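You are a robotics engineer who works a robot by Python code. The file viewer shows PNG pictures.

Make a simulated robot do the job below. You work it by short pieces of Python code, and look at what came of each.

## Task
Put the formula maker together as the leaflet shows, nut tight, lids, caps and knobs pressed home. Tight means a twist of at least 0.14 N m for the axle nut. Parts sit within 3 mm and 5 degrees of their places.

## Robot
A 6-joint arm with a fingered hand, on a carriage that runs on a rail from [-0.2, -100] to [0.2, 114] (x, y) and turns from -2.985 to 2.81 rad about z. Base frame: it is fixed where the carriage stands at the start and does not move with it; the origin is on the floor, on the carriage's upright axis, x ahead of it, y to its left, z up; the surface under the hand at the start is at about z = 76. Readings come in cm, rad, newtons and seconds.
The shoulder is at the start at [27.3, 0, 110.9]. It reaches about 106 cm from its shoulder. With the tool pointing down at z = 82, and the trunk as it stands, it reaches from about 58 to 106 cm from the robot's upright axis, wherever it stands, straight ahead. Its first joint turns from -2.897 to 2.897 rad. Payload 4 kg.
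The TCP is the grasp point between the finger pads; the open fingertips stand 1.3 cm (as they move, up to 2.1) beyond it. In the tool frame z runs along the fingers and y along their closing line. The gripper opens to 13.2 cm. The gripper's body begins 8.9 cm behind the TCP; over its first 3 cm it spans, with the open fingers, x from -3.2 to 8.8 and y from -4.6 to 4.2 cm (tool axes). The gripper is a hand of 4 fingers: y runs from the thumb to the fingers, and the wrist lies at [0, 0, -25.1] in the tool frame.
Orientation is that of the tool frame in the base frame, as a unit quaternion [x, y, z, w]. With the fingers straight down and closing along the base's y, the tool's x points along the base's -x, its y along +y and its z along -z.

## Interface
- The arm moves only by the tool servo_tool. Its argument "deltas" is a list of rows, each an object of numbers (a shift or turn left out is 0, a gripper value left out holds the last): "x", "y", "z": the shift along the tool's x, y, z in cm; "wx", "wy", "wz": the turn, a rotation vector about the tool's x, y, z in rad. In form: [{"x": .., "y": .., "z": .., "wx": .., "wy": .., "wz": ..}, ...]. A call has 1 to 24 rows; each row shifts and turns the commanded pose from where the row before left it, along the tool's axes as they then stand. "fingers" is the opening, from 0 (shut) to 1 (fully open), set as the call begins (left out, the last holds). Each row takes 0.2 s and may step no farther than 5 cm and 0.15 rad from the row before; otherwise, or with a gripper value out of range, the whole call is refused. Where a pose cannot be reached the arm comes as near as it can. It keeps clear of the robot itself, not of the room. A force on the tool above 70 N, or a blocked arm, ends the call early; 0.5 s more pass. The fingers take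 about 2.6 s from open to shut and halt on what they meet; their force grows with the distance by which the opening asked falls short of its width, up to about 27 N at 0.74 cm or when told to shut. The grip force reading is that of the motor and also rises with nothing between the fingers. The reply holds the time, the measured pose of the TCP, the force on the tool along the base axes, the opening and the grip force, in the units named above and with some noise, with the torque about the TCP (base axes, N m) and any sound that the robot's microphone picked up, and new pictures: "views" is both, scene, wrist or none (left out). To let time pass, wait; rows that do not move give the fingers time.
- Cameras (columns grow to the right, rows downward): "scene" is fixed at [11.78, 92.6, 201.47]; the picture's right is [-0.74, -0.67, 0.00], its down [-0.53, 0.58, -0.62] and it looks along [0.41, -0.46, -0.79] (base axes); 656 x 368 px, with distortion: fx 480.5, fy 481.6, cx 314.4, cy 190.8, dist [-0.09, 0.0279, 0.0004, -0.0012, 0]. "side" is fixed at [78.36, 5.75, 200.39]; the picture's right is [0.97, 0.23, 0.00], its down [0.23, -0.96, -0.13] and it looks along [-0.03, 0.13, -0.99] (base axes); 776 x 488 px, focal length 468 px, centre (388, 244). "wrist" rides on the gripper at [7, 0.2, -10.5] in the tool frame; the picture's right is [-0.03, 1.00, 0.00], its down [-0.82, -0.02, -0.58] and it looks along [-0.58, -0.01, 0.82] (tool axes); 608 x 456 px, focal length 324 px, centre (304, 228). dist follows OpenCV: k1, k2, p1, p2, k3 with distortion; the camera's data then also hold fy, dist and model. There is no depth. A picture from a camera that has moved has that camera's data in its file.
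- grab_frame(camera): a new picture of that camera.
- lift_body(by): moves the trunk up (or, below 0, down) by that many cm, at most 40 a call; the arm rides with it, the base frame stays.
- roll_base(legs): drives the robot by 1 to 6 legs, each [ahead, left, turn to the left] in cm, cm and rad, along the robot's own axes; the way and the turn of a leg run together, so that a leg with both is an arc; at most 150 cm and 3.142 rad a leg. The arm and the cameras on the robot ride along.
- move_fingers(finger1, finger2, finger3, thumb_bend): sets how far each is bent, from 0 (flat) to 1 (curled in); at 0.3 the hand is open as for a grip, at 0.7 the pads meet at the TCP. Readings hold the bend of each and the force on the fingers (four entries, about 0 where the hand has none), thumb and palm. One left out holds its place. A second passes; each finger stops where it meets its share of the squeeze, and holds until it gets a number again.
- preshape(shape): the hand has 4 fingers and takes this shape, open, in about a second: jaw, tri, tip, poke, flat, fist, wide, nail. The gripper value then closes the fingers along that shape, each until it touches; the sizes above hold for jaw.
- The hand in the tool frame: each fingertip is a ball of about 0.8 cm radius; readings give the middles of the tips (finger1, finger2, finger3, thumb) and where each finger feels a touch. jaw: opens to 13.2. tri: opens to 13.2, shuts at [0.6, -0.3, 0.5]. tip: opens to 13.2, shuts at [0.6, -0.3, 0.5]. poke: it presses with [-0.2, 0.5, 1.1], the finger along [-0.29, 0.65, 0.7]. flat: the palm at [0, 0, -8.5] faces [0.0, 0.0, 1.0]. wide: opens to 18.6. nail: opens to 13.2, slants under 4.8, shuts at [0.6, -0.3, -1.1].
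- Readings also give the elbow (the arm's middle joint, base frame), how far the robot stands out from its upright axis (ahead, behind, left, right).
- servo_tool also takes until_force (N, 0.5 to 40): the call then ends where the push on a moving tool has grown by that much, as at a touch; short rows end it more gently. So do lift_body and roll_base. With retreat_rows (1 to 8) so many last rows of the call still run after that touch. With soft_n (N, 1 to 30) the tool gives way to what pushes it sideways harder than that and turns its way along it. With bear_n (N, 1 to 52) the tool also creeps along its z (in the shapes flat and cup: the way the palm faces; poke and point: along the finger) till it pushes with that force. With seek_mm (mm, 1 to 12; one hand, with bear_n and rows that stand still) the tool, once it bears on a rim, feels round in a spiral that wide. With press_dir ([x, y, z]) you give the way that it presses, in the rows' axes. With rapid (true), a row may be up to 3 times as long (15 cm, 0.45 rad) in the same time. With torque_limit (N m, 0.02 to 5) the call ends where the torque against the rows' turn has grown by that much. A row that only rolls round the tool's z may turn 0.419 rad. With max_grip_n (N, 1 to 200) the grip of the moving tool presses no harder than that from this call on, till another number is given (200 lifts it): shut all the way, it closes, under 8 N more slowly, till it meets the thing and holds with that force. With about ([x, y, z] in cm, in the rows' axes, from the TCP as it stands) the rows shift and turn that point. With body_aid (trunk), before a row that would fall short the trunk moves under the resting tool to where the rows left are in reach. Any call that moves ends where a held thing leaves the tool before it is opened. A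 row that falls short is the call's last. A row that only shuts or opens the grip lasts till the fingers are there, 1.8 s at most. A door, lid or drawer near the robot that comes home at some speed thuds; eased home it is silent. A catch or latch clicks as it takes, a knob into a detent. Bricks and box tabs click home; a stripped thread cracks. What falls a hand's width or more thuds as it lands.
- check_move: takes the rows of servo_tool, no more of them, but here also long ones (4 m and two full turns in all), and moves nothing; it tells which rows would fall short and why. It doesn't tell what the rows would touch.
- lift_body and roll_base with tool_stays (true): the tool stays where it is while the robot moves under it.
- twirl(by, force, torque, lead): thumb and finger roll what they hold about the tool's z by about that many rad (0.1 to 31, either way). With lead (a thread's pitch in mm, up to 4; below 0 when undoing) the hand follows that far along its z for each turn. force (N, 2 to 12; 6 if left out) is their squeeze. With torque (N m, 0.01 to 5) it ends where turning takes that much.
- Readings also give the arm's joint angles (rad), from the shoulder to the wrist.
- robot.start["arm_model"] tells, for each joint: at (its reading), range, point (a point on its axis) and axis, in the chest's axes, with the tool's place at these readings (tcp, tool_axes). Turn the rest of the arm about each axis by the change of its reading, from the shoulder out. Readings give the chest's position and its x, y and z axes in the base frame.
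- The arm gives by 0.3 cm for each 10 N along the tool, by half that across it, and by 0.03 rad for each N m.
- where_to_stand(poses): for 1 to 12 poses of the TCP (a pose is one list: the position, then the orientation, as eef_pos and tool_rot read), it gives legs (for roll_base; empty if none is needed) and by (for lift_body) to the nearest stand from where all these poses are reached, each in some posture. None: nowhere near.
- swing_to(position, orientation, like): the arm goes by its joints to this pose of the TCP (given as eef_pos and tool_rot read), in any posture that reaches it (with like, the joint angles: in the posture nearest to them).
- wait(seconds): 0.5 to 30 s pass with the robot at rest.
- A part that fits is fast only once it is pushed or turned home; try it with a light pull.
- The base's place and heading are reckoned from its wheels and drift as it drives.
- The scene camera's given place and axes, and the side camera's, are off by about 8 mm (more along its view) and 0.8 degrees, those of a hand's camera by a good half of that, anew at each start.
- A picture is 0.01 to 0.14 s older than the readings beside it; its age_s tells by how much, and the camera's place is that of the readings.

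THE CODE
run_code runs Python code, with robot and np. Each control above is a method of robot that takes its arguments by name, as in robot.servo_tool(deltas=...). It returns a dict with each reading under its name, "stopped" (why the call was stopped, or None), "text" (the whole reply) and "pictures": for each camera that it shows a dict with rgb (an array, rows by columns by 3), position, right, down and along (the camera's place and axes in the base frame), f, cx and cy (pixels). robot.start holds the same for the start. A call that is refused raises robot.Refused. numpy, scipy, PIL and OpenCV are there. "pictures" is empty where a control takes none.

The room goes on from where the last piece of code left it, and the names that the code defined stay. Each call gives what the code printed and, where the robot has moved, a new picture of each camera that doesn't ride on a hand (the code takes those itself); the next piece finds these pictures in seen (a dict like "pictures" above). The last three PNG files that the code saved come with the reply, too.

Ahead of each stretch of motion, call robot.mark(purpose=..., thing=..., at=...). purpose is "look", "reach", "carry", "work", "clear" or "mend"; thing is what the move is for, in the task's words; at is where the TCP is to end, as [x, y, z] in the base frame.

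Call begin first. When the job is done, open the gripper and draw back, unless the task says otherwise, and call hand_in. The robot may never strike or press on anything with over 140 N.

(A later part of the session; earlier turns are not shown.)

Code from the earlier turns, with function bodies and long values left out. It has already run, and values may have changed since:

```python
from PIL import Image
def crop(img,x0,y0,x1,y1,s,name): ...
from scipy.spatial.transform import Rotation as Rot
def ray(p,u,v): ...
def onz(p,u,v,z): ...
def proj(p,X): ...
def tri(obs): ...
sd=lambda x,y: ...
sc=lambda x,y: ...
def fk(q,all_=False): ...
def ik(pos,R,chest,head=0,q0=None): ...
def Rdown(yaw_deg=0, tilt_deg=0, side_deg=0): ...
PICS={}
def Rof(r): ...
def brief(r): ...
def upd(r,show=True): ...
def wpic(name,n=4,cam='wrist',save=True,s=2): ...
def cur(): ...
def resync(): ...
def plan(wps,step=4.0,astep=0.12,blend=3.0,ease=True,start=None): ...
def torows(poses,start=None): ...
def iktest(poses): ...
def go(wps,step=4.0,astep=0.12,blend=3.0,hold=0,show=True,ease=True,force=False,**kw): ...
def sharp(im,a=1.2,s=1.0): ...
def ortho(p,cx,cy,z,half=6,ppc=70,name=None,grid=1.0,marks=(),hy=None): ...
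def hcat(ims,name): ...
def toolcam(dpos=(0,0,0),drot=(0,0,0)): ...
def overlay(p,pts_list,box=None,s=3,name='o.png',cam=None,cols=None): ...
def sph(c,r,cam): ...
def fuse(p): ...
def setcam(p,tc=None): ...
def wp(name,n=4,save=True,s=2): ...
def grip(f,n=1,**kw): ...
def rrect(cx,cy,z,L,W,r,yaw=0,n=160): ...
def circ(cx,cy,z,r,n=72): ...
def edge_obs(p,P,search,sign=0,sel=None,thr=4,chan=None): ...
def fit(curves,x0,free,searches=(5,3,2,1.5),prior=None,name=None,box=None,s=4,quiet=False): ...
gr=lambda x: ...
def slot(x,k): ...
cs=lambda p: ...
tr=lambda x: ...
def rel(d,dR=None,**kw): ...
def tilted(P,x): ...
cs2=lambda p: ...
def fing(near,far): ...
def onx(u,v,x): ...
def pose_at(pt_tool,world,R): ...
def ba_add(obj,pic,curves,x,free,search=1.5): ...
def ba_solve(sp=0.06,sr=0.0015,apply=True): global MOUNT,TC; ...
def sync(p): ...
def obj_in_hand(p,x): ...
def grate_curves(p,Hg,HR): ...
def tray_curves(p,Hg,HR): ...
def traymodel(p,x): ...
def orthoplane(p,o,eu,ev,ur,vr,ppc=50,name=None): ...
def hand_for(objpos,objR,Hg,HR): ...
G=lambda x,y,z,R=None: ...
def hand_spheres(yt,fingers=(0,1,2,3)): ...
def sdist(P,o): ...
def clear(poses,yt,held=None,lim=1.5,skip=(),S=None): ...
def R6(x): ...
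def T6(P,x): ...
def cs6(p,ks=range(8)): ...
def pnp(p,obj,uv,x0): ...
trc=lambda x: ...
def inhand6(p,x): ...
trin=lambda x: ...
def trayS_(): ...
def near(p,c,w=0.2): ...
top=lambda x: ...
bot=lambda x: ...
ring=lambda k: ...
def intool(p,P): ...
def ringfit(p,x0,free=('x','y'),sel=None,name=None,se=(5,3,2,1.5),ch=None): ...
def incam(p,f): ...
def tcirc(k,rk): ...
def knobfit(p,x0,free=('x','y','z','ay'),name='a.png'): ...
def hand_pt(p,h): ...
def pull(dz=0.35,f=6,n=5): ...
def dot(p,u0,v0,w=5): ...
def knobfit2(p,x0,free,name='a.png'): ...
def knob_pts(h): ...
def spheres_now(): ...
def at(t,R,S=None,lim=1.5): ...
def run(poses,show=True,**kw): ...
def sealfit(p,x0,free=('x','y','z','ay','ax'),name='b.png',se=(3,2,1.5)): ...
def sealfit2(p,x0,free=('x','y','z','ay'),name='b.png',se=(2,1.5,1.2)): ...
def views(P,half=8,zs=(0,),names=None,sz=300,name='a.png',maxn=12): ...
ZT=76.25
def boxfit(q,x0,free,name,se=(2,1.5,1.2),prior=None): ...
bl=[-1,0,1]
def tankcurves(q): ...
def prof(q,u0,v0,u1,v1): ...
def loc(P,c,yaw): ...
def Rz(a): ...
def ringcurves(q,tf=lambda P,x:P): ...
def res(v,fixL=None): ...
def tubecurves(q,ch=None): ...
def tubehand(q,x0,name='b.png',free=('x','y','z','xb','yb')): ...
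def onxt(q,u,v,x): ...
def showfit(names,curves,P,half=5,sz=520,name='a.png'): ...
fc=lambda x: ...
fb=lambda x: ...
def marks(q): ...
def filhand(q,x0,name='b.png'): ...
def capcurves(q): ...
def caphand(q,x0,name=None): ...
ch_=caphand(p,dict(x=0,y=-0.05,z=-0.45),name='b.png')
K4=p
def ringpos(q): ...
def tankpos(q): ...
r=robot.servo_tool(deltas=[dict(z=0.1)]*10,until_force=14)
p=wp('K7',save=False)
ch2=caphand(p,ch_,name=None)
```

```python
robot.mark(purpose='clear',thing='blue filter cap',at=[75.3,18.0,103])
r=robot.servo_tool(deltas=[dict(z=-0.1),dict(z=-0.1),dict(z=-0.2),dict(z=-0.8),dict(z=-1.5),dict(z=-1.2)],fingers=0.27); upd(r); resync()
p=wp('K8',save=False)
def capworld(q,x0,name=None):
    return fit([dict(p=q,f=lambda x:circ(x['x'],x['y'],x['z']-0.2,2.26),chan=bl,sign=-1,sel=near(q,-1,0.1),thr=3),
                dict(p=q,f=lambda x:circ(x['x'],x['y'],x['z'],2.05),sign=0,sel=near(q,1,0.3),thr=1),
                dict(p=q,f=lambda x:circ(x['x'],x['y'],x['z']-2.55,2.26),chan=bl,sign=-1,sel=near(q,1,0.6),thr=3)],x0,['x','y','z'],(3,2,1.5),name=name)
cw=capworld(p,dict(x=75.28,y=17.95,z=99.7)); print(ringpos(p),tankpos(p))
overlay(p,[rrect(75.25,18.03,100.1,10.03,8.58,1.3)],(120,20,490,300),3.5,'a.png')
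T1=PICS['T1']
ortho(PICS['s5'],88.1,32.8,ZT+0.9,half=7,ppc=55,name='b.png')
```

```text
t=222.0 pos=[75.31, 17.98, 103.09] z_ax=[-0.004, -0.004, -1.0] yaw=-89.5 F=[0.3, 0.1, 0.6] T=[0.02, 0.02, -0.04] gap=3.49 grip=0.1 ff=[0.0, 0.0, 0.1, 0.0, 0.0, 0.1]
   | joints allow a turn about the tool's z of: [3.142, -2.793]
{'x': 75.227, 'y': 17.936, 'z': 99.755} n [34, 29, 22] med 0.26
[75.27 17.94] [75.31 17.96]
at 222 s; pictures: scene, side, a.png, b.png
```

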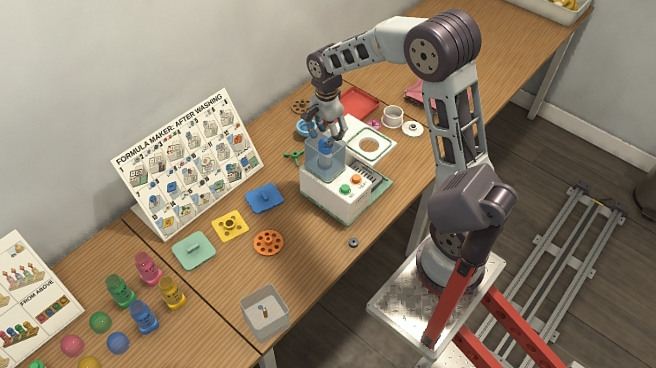

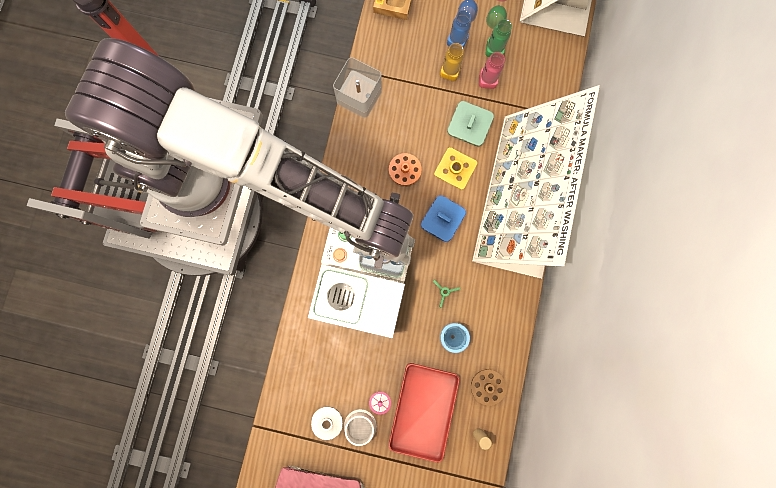

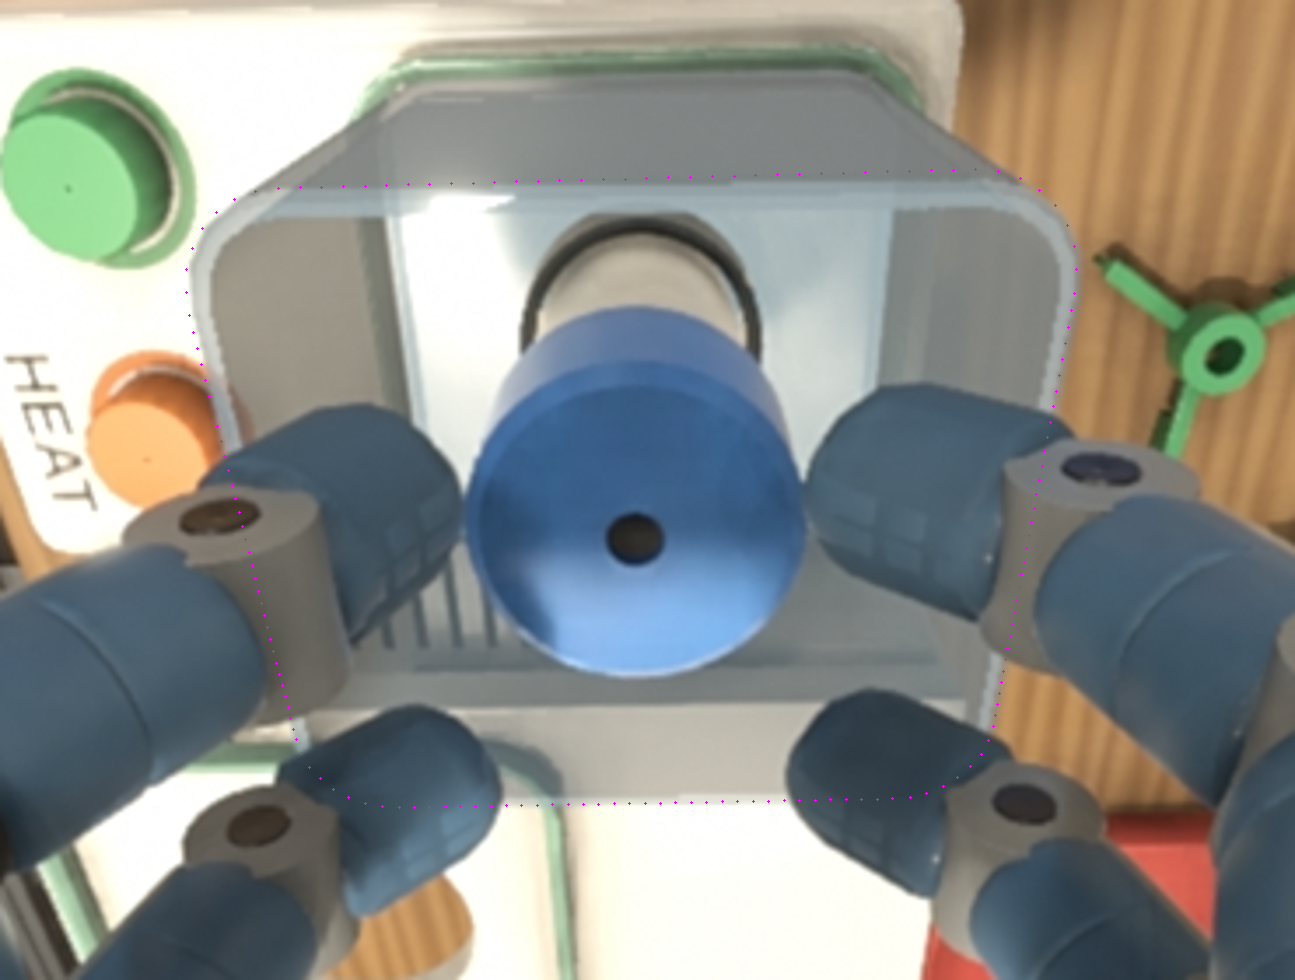

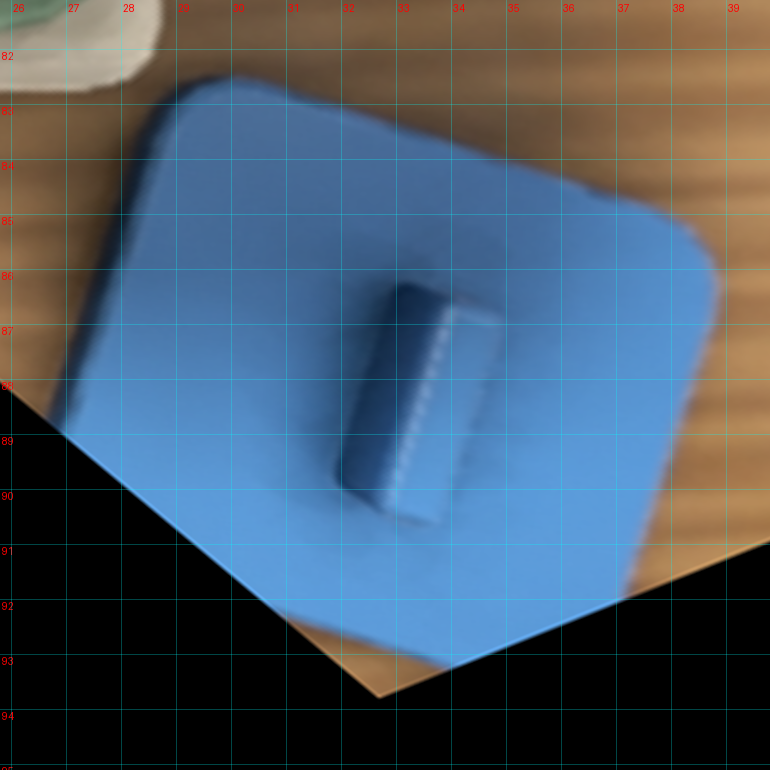

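```python
sync(p)
R=Rdown(-16.5)
W=[((81,27,104),Rdown(-65)),((87,33,97),Rdown(-30)),((88.1,32.95,83.5),R)]
kw=dict(step=[3.5,4,3.2],astep=0.14,blend=[4,4])
P=plan(W,**kw); b=clear(P,2.6,lim=3); print(iktest(P)[0])
assert all(v[0]>1.2 for k,v in b.items() if k!='table')
robot.mark(purpose='reach',thing='blue tank lid',at=[88.1,32.95,78.7])
r=go(W,fingers=0.22,**kw)
p=wp('B1')
```

```text
clearance 13 rows {'tank': (1.72, 0, [1.8, 2.6, 0.5])}
1.6835505730048795e-13
t=225.1 pos=[88.28, 33.21, 83.44] z_ax=[-0.004, 0.001, -1.0] yaw=-16.4 F=[-0.2, 0.5, -0.6] T=[-0.04, 0.02, 0.02] gap=2.87 grip=0.1 ff=[0.1, 0.0, 0.0, 0.0, 0.1, 0.1]
   | joints allow a turn about the tool's z of: [4.014, -1.745]
at 225 s; pictures: scene, side, B1.png
```

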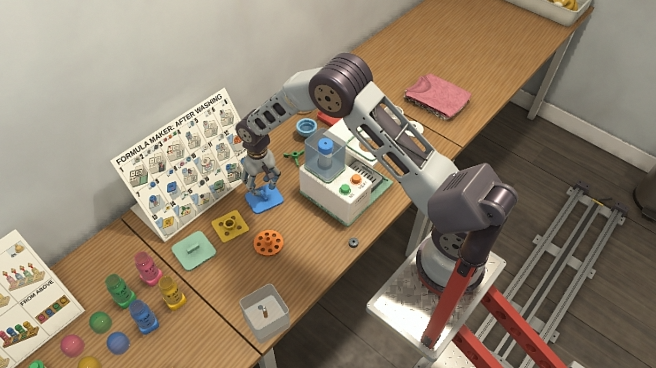

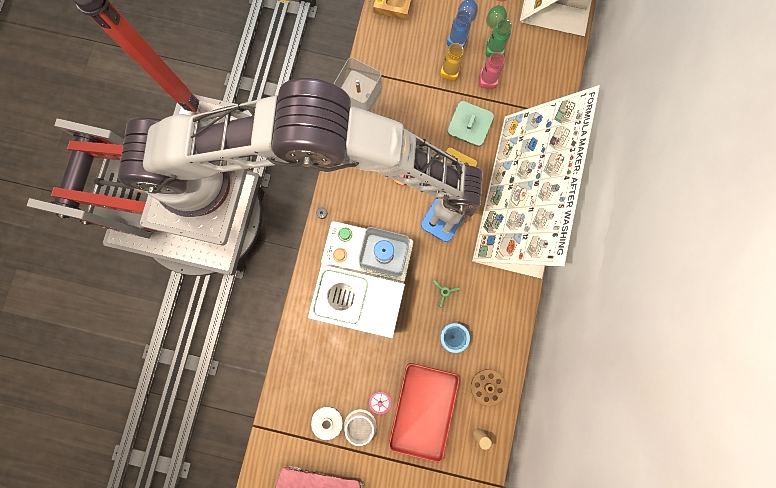

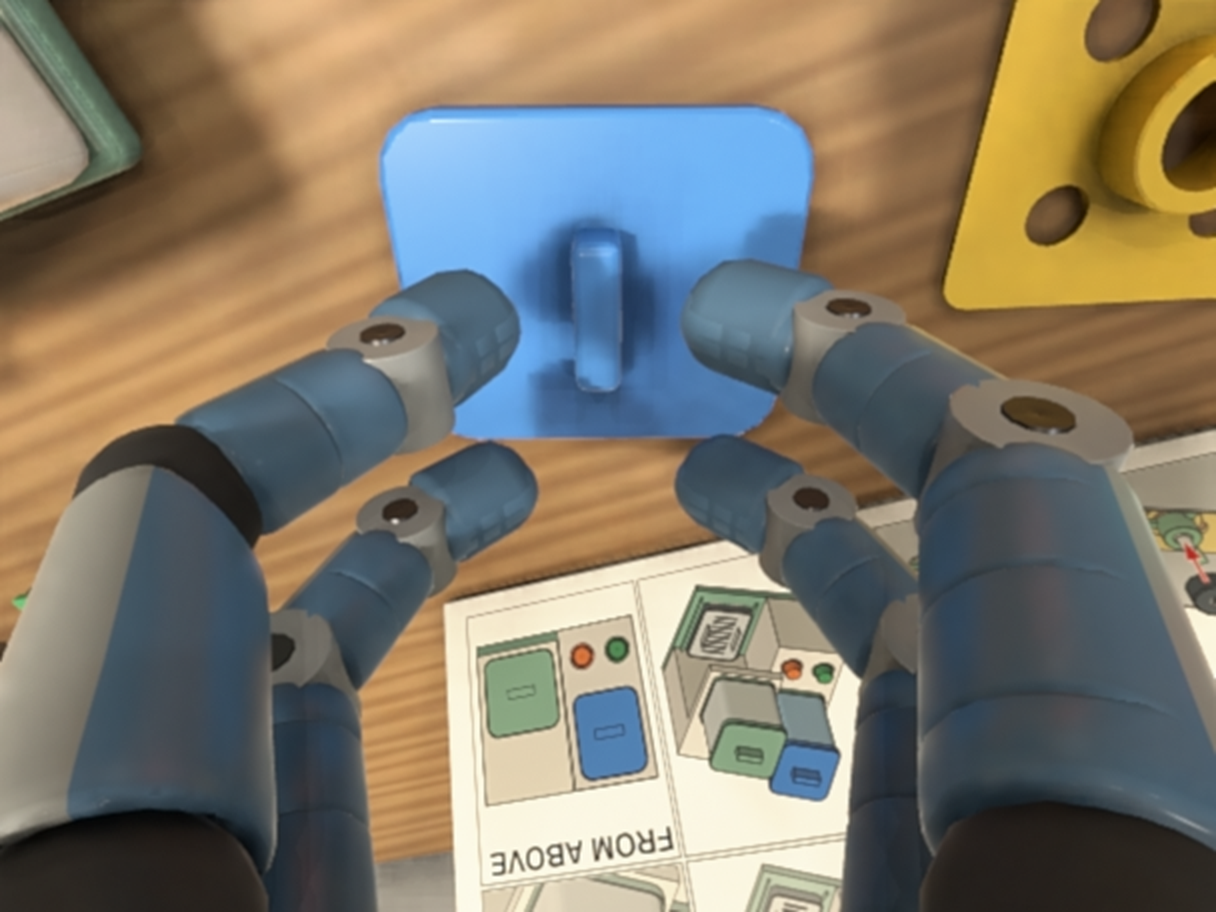

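```python
def lidcurves(q,ch=bl,sg=-1,base=True):
    c=[dict(p=q,f=lambda x:rrect(x['x'],x['y'],x['z'],x['L'],x['W'],x['r'],x['yaw']),chan=ch,sign=sg,sel=near(q,-1,-0.3) if base else near(q,-1,-2),thr=8)]
    if base: c.append(dict(p=q,f=lambda x:rrect(x['x'],x['y'],ZT+x['zb'],x['L'],x['W'],x['r'],x['yaw']),chan=ch,sign=sg,sel=near(q,1,0.6),thr=8))
    return c
ld=fit(lidcurves(p)+lidcurves(PICS['s5'])+lidcurves(PICS['T1']),dict(x=88.15,y=32.95,z=77.1,L=10.6,W=9.2,r=1.5,yaw=73.5,zb=0.0),['x','y','z','L','W','r','yaw','zb'],(6,4,2,1.5),name='b.png')
ld1=fit(lidcurves(p),ld,['x','y','yaw'],(3,2,1.5))
showfit(['B1','s5','T2'],[rrect(ld['x'],ld['y'],ld['z'],1.2,3.8,0.2,ld['yaw'],60),rrect(ld['x'],ld['y'],ld['z']+1.7,1.2,3.8,0.2,ld['yaw'],60)],(ld['x'],ld['y'],78),3.5,560)
```

```text
{'x': 88.212, 'y': 32.877, 'z': 77.038, 'L': 10.627, 'W': 9.028, 'r': 1.48, 'yaw': 72.077, 'zb': -0.047} n [41, 37, 45, 37, 95, 47] med 0.14
{'x': 88.271, 'y': 33.065, 'yaw': 72.051} n [61, 42] med 0.11
at 225 s; pictures: b.png, a.png
```

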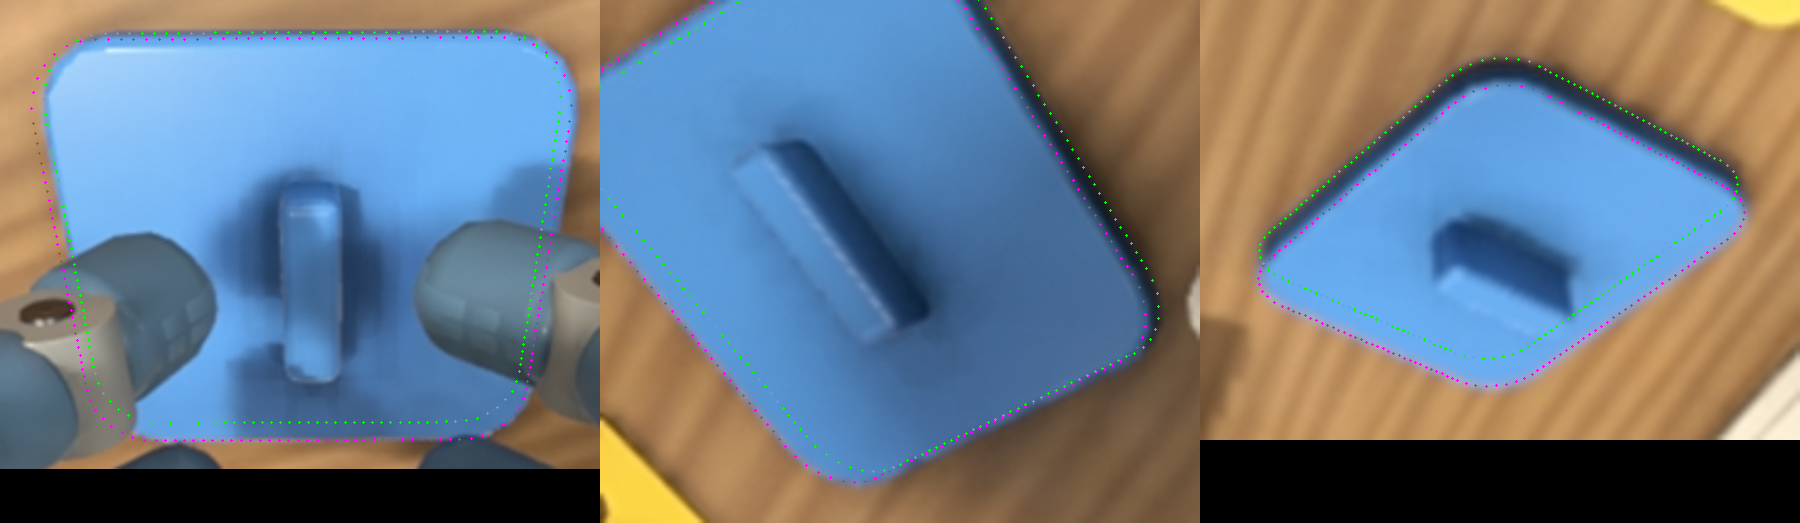

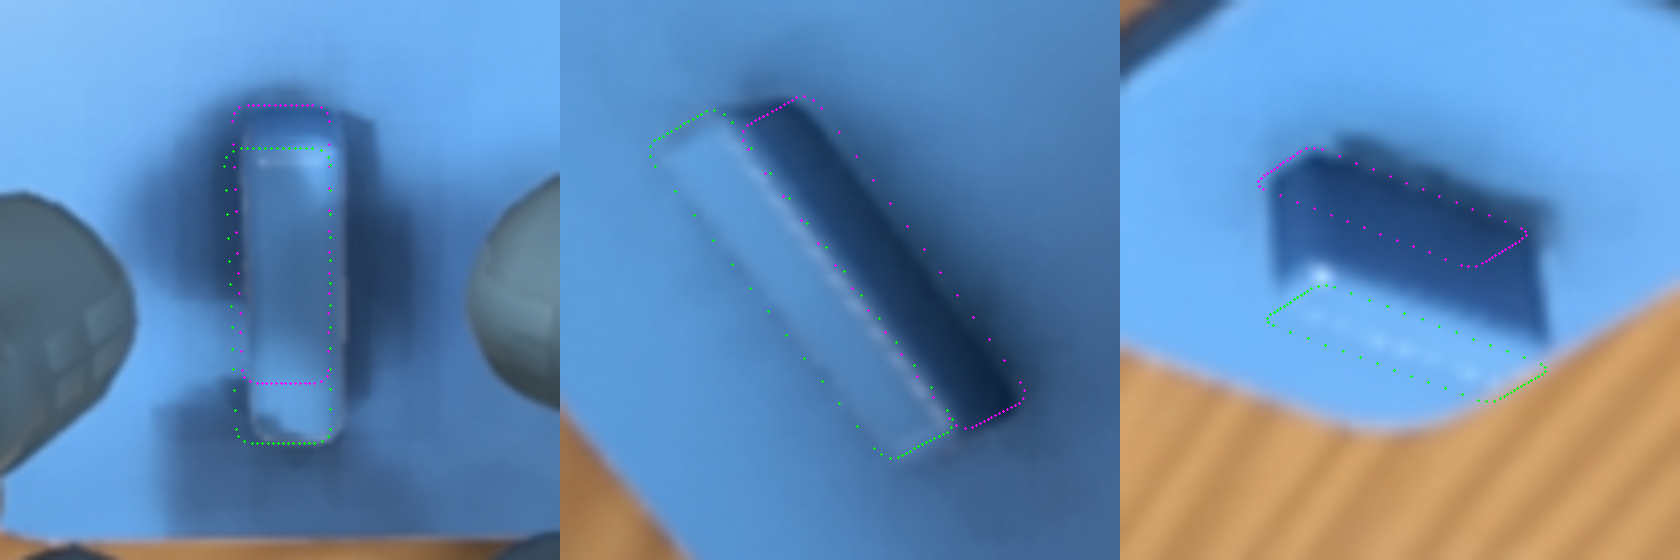

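```python
sync(p)
R=Rdown(-17.95)
r=go([((88.27,33.06,78.7),R)],step=1.8)
p=wp('B2',save=False)
ld2=fit(lidcurves(p),ld1,['x','y','z','yaw'],(6,4,2,1.5),name='b.png')
h=intool(p,(ld2['x'],ld2['y'],ld2['z'])); print(h)
ld3=fit(lidcurves(p)+lidcurves(PICS['B1']),ld2,['x','y','z','yaw','L','W'],(3,2,1.5))
print(intool(p,(ld3['x'],ld3['y'],ld3['z'])))
```

```text
t=226.4 pos=[88.23, 33.17, 78.74] z_ax=[0.008, -0.003, -1.0] yaw=-18.1 F=[0.5, -0.2, -0.5] T=[-0.02, -0.01, 0.02] gap=2.87 grip=0.0 ff=[0.1, 0.0, 0.1, 0.0, 0.0, 0.0]
   | joints allow a turn about the tool's z of: [4.014, -1.92]
{'x': 88.234, 'y': 33.042, 'z': 76.946, 'yaw': 72.163} n [40, 37] med 0.08
[-0.03 -0.02  1.81]
{'x': 88.36, 'y': 33.006, 'z': 76.675, 'yaw': 72.165, 'L': 10.828, 'W': 9.28} n [40, 40, 61, 42] med 0.26
[-0.16 -0.02  2.08]
at 226 s; pictures: scene, side, b.png
```

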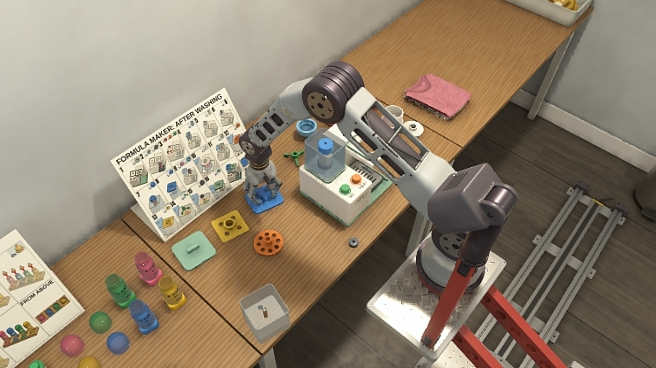

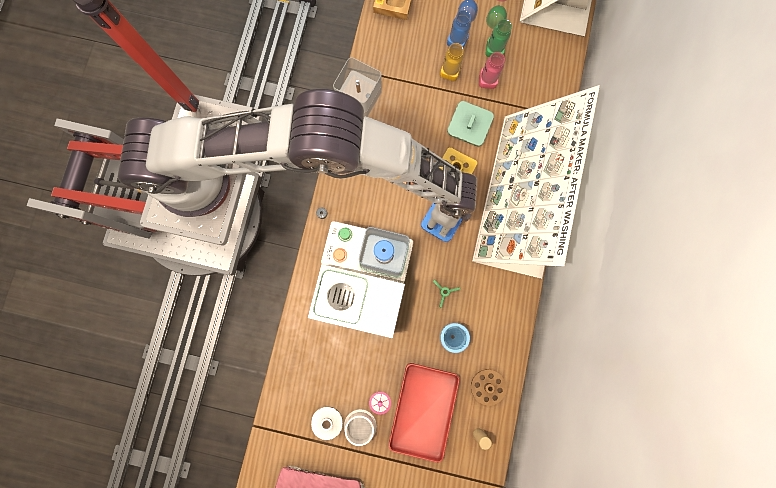

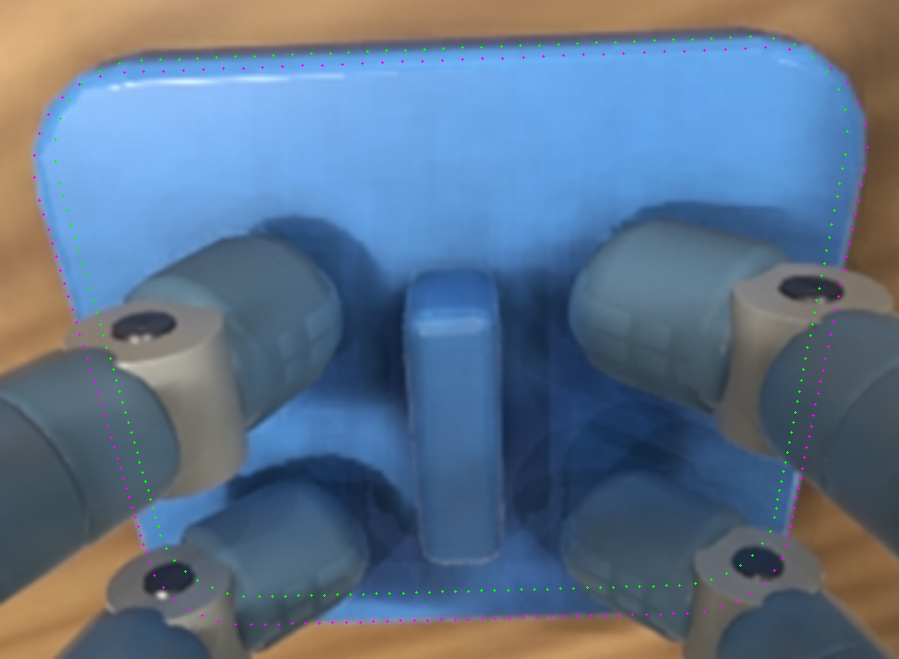

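```python
r=robot.servo_tool(deltas=[dict(z=0.2)]+[{}]*6,fingers=0.0,max_grip_n=11); upd(r); resync()
print(r['fingertips'],r['touch']); p=wp('B3')
ld4=fit(lidcurves(p),ld2,['x','y','z','yaw'],(3,2,1.5))
print(intool(p,(ld4['x'],ld4['y'],ld4['z'])))
```

```text
t=228.1 pos=[88.36, 33.01, 78.5] z_ax=[0.008, -0.003, -1.0] yaw=-18.1 F=[-0.3, 0.3, -0.3] T=[0.0, -0.04, -0.01] gap=0.82 grip=11.0 ff=[9.3, 9.6, 9.2, 0.0, 9.9, 0.0]
   | mean force: [-0.25, -0.07, 0.16] | touch: [[1.92, 0.69, 0.46], [-1.82, 0.55, 0.5], [-1.81, -0.77, 0.41], [1.83, -0.46, 0.45]] | joints allow a turn about the tool's z of: [4.014, -1.745]
[[1.91, 1.3, 0.53], [-1.72, 1.06, 0.46], [-1.76, -1.25, 0.48], [1.87, -0.96, 0.53]] [[1.92, 0.69, 0.46], [-1.82, 0.55, 0.5], [-1.81, -0.77, 0.41], [1.83, -0.46, 0.45]]
{'x': 88.352, 'y': 33.046, 'z': 76.993, 'yaw': 69.148} n [35, 37] med 0.11
[-0.03  0.07  1.55]
at 228 s; pictures: scene, side, B3.png
```

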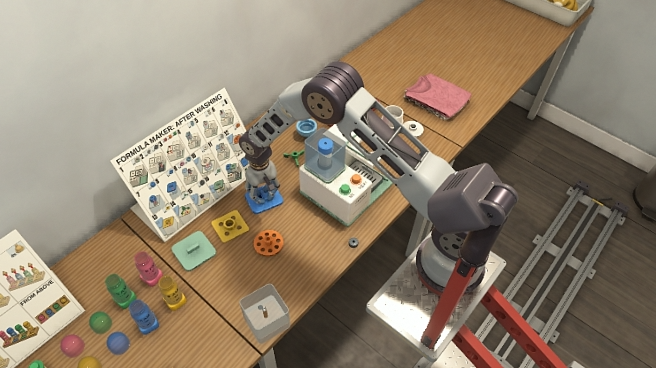

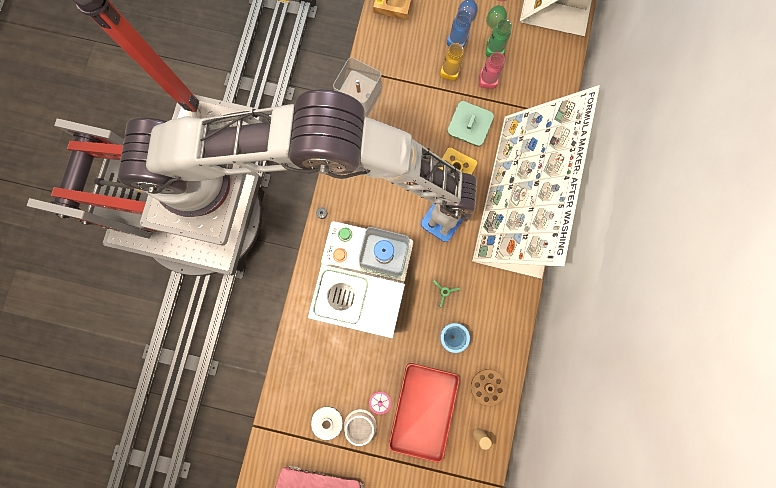

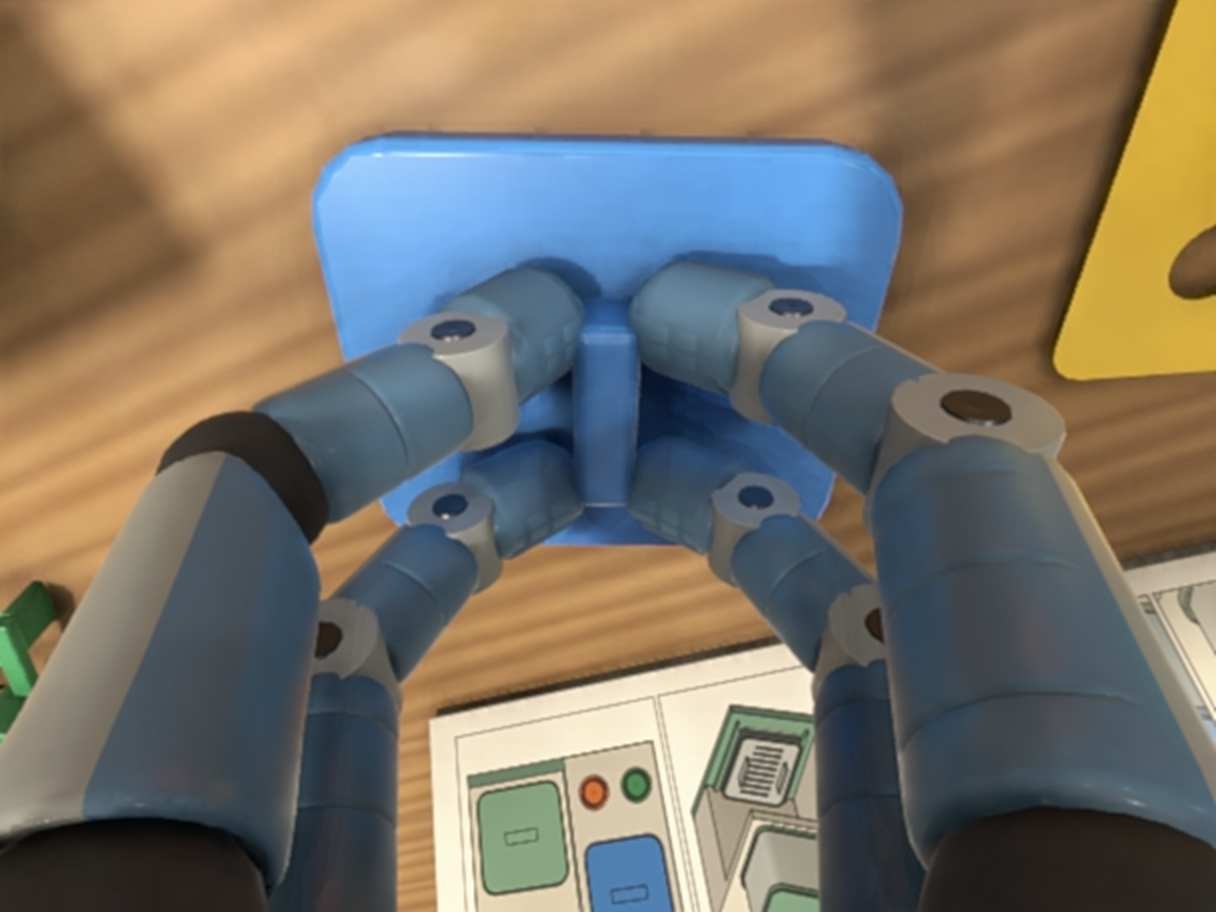

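```python
Hg=intool(p,(ld4['x'],ld4['y'],ZT)); HR=p['Q'].T@Rz(ld4['yaw'])
sync(p); t0,R0=cur()
tp,R=hand_for((75.27,18.0,102.6),Rz(0),Hg,HR); print(tp,np.degrees(np.arctan2(-R[0,1],R[1,1])))
held=np.array([[a,b,2.0,0.3] for a in(-4.3,0,4.3) for b in(-5.1,0,5.1)])
W=[(t0+[0,0,7],None),((87,32,103),Rdown(-50)),((79,22,106.3),R),(tp,R)]
kw=dict(step=[3,4,4,2.5],astep=0.13,blend=[3,5,2.5])
P=plan(W,**kw); b=clear(P,1.2,held=held,lim=3); print(iktest(P)[0])
assert all(v[0]>1.5 for k,v in b.items() if k!='table')
robot.mark(purpose='carry',thing='blue tank lid',at=[75.3,18.0,101.8])
r=go(W,**kw)
print(r['fingertips'],r['touch'])
p=wp('B4')
```

```text
[ 75.19  18.04 104.89] -87.21284328562916
clearance 15 rows {'table': (0.67, 0, [4.3, 5.1, 2.0]), 'tank': (2.12, 9, [-4.3, -5.1, 2.0])}
1.1475726851001754e-10
t=231.5 pos=[75.32, 17.89, 104.95] z_ax=[-0.007, -0.002, -1.0] yaw=-87.3 F=[0.7, 0.1, -0.4] T=[0.01, -0.01, 0.0] gap=0.82 grip=11.1 ff=[9.3, 9.8, 9.3, 0.0, 9.6, 0.1]
   | touch: [[1.95, 0.69, 0.53], [-1.79, 0.54, 0.46], [-1.96, -0.74, 0.44], [1.8, -0.52, 0.55]] | joints allow a turn about the tool's z of: [3.142, -2.793]
[[1.91, 1.3, 0.53], [-1.72, 1.06, 0.46], [-1.76, -1.25, 0.48], [1.87, -0.96, 0.53]] [[1.95, 0.69, 0.53], [-1.79, 0.54, 0.46], [-1.96, -0.74, 0.44], [1.8, -0.52, 0.55]]
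at 232 s; pictures: scene, side, B4.png
```

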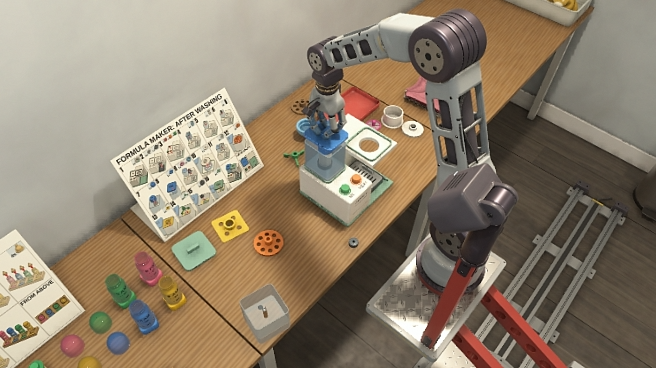

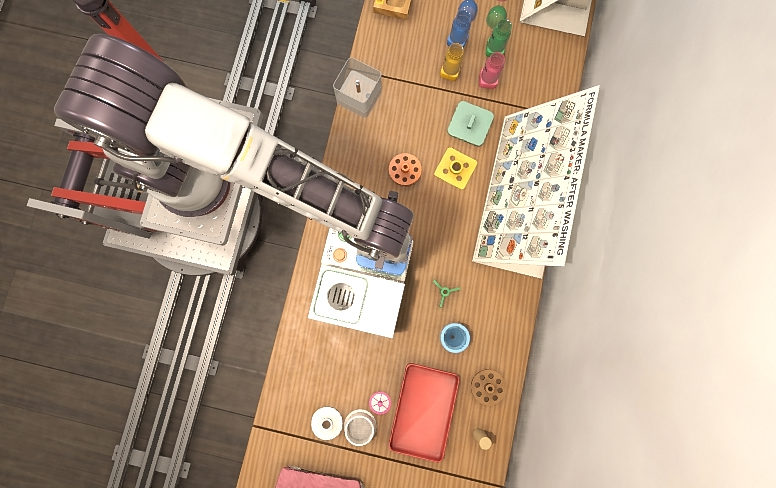

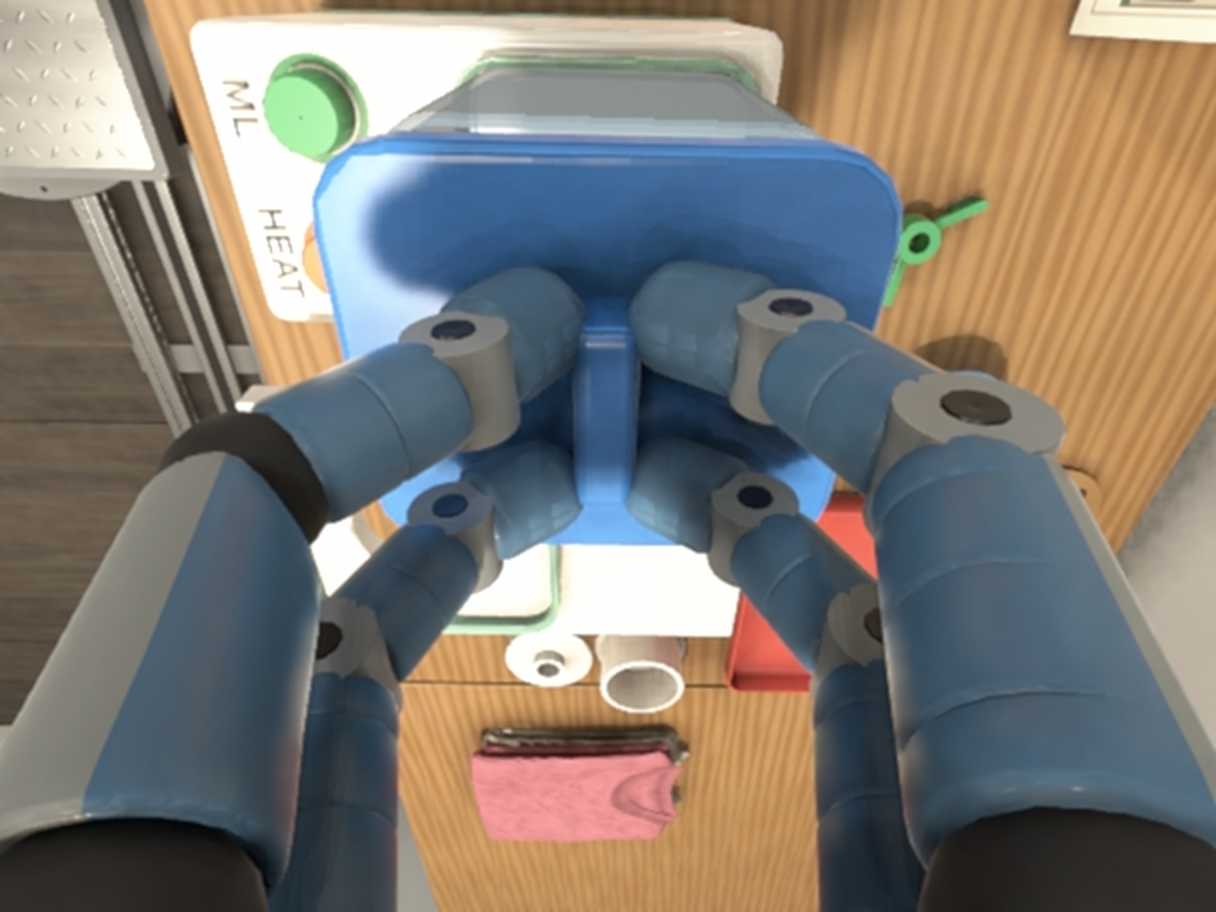

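```python
def lidpose(q): 
    c=hand_pt(q,Hg); Ro=q['Q']@HR; return c,Rot.from_matrix(Ro).as_euler('xyz',degrees=True)
print(lidpose(p))
def knobpos(q):
    a=fit([dict(p=q,f=lambda x:circ(x['x'],x['y'],90.85,x['r']),sign=1,chan=[1,0,1],sel=near(q,-1,0.1),thr=3)],dict(x=64.9,y=20.9,r=1.2),['x','y'],(4,3,2),quiet=True); return np.round([a['x'],a['y']],2)
K8=PICS['K8']
print('K8',knobpos(K8),tankpos(K8),'now',knobpos(p))
def vedges(cx,cy,L,W,r,z0,z1):
    out=[]
    for sx in(-1,1):
        c=np.array([cx+sx*(L/2-r),cy+W/2-r]); 
        for z in np.linspace(z0,z1,12):
            out.append([c[0]+sx*r*0.55,c[1]+r*0.835,z])
    return np.array(out)
TK=[rrect(75.27,18.0,100.1,10.03,8.58,1.3),rrect(75.27,18.0,89.3,10.03,8.58,1.3),vedges(75.27,18,10.03,8.58,1.3,89.3,100.1)]
a=overlay(p,TK,(150,15,460,110),5,None); b=overlay(K8,TK,(150,15,460,110),5,None)
O=Image.new('RGB',(a.width,a.height*2)); O.paste(a,(0,0)); O.paste(b,(0,a.height)); O.save('a.png')
```

```text
(array([ 75.36,  17.78, 102.68]), array([ 0.44,  0.35, -0.1 ]))
K8 [64.9  20.85] [75.31 17.96] now [64.91 20.9 ]
at 232 s; pictures: a.png
```

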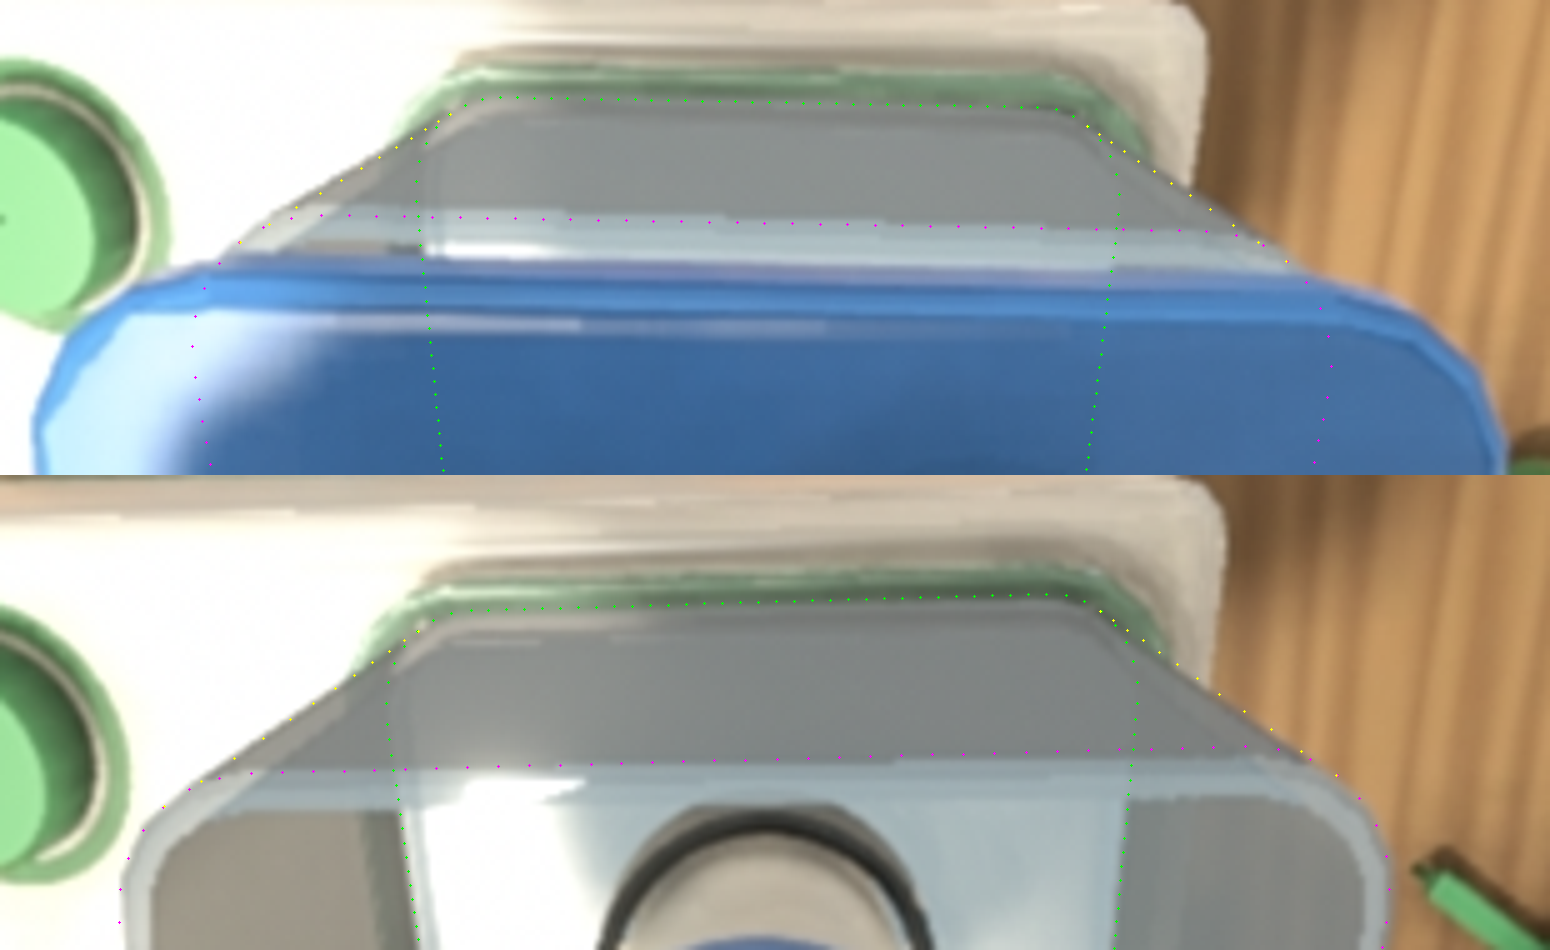

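```python
def onzt(q,u,v,z):
    o,d=ray(q,u,v); o=q['Q'].T@(o-q['T']); d=q['Q'].T@d; return o+d*(z-o[2])/d[2]
prof(p,304,62,304,86); prof(p,304,266,304,278); prof(p,152,105,166,105); prof(p,442,108,456,108)
prof(p,304,146,304,176); prof(p,302,246,302,258)
for z in (1.4,1.55,1.7,1.9,2.25):
    print(z,[np.round(onzt(p,u,v,z)[:2],2).tolist() for u,v in[(304.5,68),(304.5,72.5),(304.5,78.5),(304.5,272.3),(157,105.5),(451.5,108.5)]])
```

```text
62:172/192 63:174/195 64:174/195 65:182/202 66:188/210 67:166/194 68:134/172 69:124/173 70:117/180 71:93/171 72:71/163 73:74/175 74:80/185 75:87/193 76:90/194 77:77/171 78:83/162 79:111/178 80:116/178 81:108/174 82:92/166 83:73/156 84:66/155 85:66/156 86:65/156
266:121/249 267:122/250 268:123/250 269:125/250 270:127/243 271:143/235 272:196/249 273:247/255 274:252/254 275:255/253 276:255/252 277:254/252 278:255/252
152:255/254 153:255/255 154:253/255 155:249/255 156:205/252 157:145/233 158:138/238 159:168/255 160:194/255 161:201/255 162:201/254 163:203/254 164:203/255 165:204/254 166:206/255
442:71/157 443:72/156 444:72/156 445:72/156 446:68/153 447:62/150 448:74/160 449:97/173 450:110/163 451:91/114 452:80/77 453:82/67 454:83/66 455:83/66 456:85/66
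146:24/73 147:24/73 148:25/78 149:28/87 150:27/91 151:28/95 152:30/99 153:30/100 154:31/104 155:32/110 156:36/116 157:36/120 158:37/121 159:38/124 160:40/126 161:41/130 162:44/138 163:60/159 164:71/169 165:54/144 166:56/135 167:80/152 168:91/160 169:85/150 170:88/148 171:102/152 172:116/161 173:99/147 174:74/130 175:58/122 176:51/121
246:114/237 247:115/240 248:118/243 249:119/245 250:117/244 251:111/238 252:111/235 253:118/240 254:118/240 255:116/240 256:115/240 257:113/238 258:113/238
1.4 [[4.72, 0.27], [4.58, 0.27], [4.4, 0.26], [-4.36, -0.0], [3.69, -4.91], [3.26, 5.4]]
1.55 [[4.7, 0.27], [4.56, 0.27], [4.37, 0.26], [-4.5, -0.0], [3.66, -4.97], [3.22, 5.47]]
1.7 [[4.67, 0.27], [4.53, 0.27], [4.35, 0.26], [-4.64, -0.01], [3.62, -5.04], [3.18, 5.53]]
1.9 [[4.64, 0.27], [4.5, 0.27], [4.31, 0.26], [-4.83, -0.01], [3.57, -5.13], [3.12, 5.62]]
2.25 [[4.59, 0.27], [4.44, 0.27], [4.24, 0.26], [-5.15, -0.02], [3.48, -5.28], [3.02, 5.77]]
at 232 s; pictures: none, as the robot has not moved
```

```python
sync(p); t0,R0=cur()
Rc=Rot.from_euler('xyz',[-0.4,-0.3,-0.25],degrees=True).as_matrix()@R0
r=go([(t0+[-0.1,0.24,-2.15],Rc)],step=0.8,ease=False)
p=wp('B5',save=False)
print(lidpose(p),knobpos(p))
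TK=[rrect(75.25,18.03,100.1,10.03,8.58,1.3),rrect(75.25,18.03,89.3,10.03,8.58,1.3),vedges(75.25,18.03,10.03,8.58,1.3,89.3,100.1)]
a=overlay(p,TK,(150,15,460,110),5,'a.png')
```

```text
t=232.5 pos=[75.23, 18.23, 102.66] z_ax=[-0.001, -0.01, -1.0] yaw=-87.2 F=[0.3, -0.5, -0.3] T=[0.02, -0.02, 0.01] gap=0.79 grip=10.8 ff=[9.3, 9.7, 9.2, 0.0, 9.8, 0.0]
   | touch: [[1.9, 0.69, 0.55], [-1.85, 0.48, 0.45], [-1.89, -0.69, 0.5], [1.8, -0.56, 0.52]] | joints allow a turn about the tool's z of: [3.142, -2.793]
(array([ 75.27,  18.15, 100.48]), array([ 0.04, -0.01, -0.06])) [64.93 20.93]
at 233 s; pictures: scene, side, a.png
```

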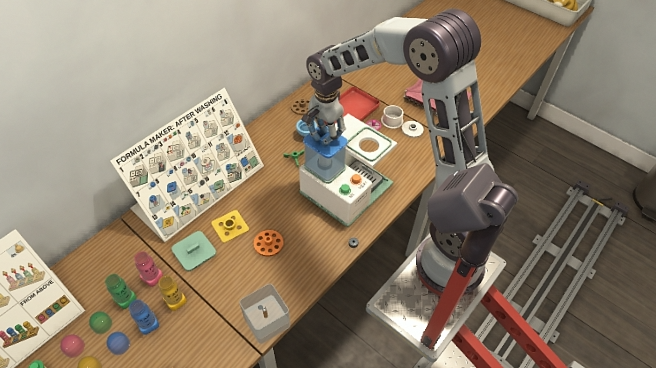

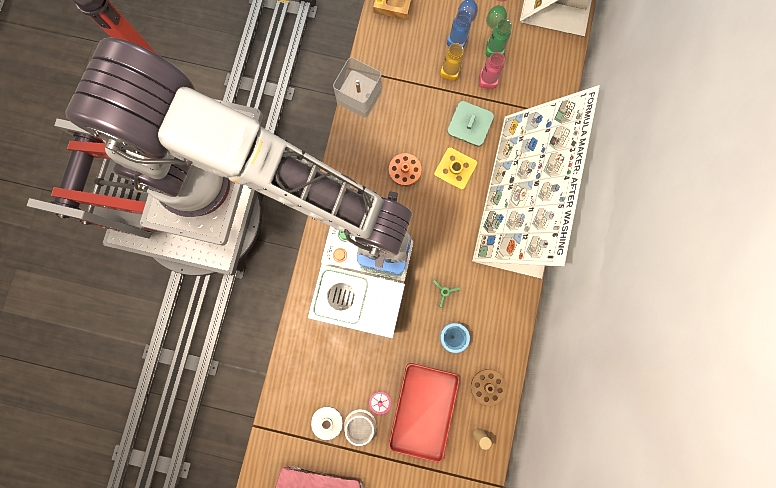

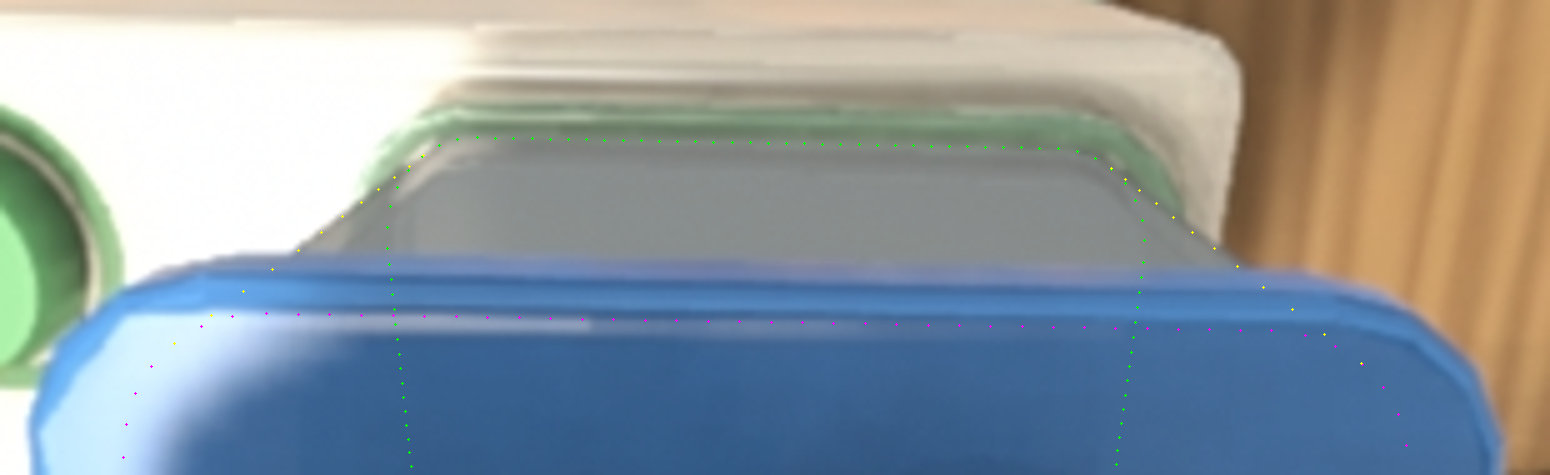

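```python
robot.mark(purpose='work',thing='blue tank lid',at=[75.2,18.15,101.7])
r=robot.servo_tool(deltas=[dict(x=-0.07,z=0.15)]+[dict(z=0.15)]*4+[dict(z=0.1)]*13,until_force=16); upd(r); resync()
p=wp('B6',save=False)
print(lidpose(p),knobpos(p),r['fingertips'])
prof(p,304,62,304,80); prof(p,304,266,304,278)
crop(p['rgb'],130,15,480,300,4,'a.png')
```

```text
t=235.4 pos=[75.08, 17.99, 102.08] z_ax=[-0.001, -0.01, -1.0] yaw=-87.2 F=[-0.5, 1.3, 3.0] T=[0.01, -0.01, 0.02] gap=0.81 grip=10.6 ff=[10.8, 10.2, 9.9, 0.0, 11.3, 0.1] STOP:stopped in row 12: the force on the tool changed by as much as was asked; the commanded pose now lies on the row's line, as far along as the tool got
   | touch: [[1.85, 0.67, 0.53], [-1.81, 0.57, 0.52], [-1.83, -0.74, 0.42], [1.85, -0.5, 0.46]] | joints allow a turn about the tool's z of: [3.142, -2.793] | heard: snap | stopped in row 12: the force on the tool changed by as much as was asked; the commanded pose now lies on the row's line, as far along as the tool got
(array([75.19, 17.99, 99.8 ]), array([ 0.05, -0.  , -0.08])) [64.89 20.92] [[1.85, 1.19, 0.52], [-1.72, 1.06, 0.46], [-1.79, -1.18, 0.45], [1.89, -0.98, 0.51]]
62:138/142 63:137/142 64:136/141 65:136/143 66:138/150 67:136/159 68:128/163 69:123/168 70:114/172 71:87/160 72:67/154 73:70/166 74:75/175 75:82/184 76:84/182 77:72/160 78:80/152 79:107/168 80:113/170
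266:118/246 267:119/247 268:120/247 269:121/246 270:122/236 271:141/229 272:198/246 273:248/255 274:254/254 275:254/253 276:255/254 277:255/253 278:255/254
at 235 s; pictures: scene, side, a.png
```

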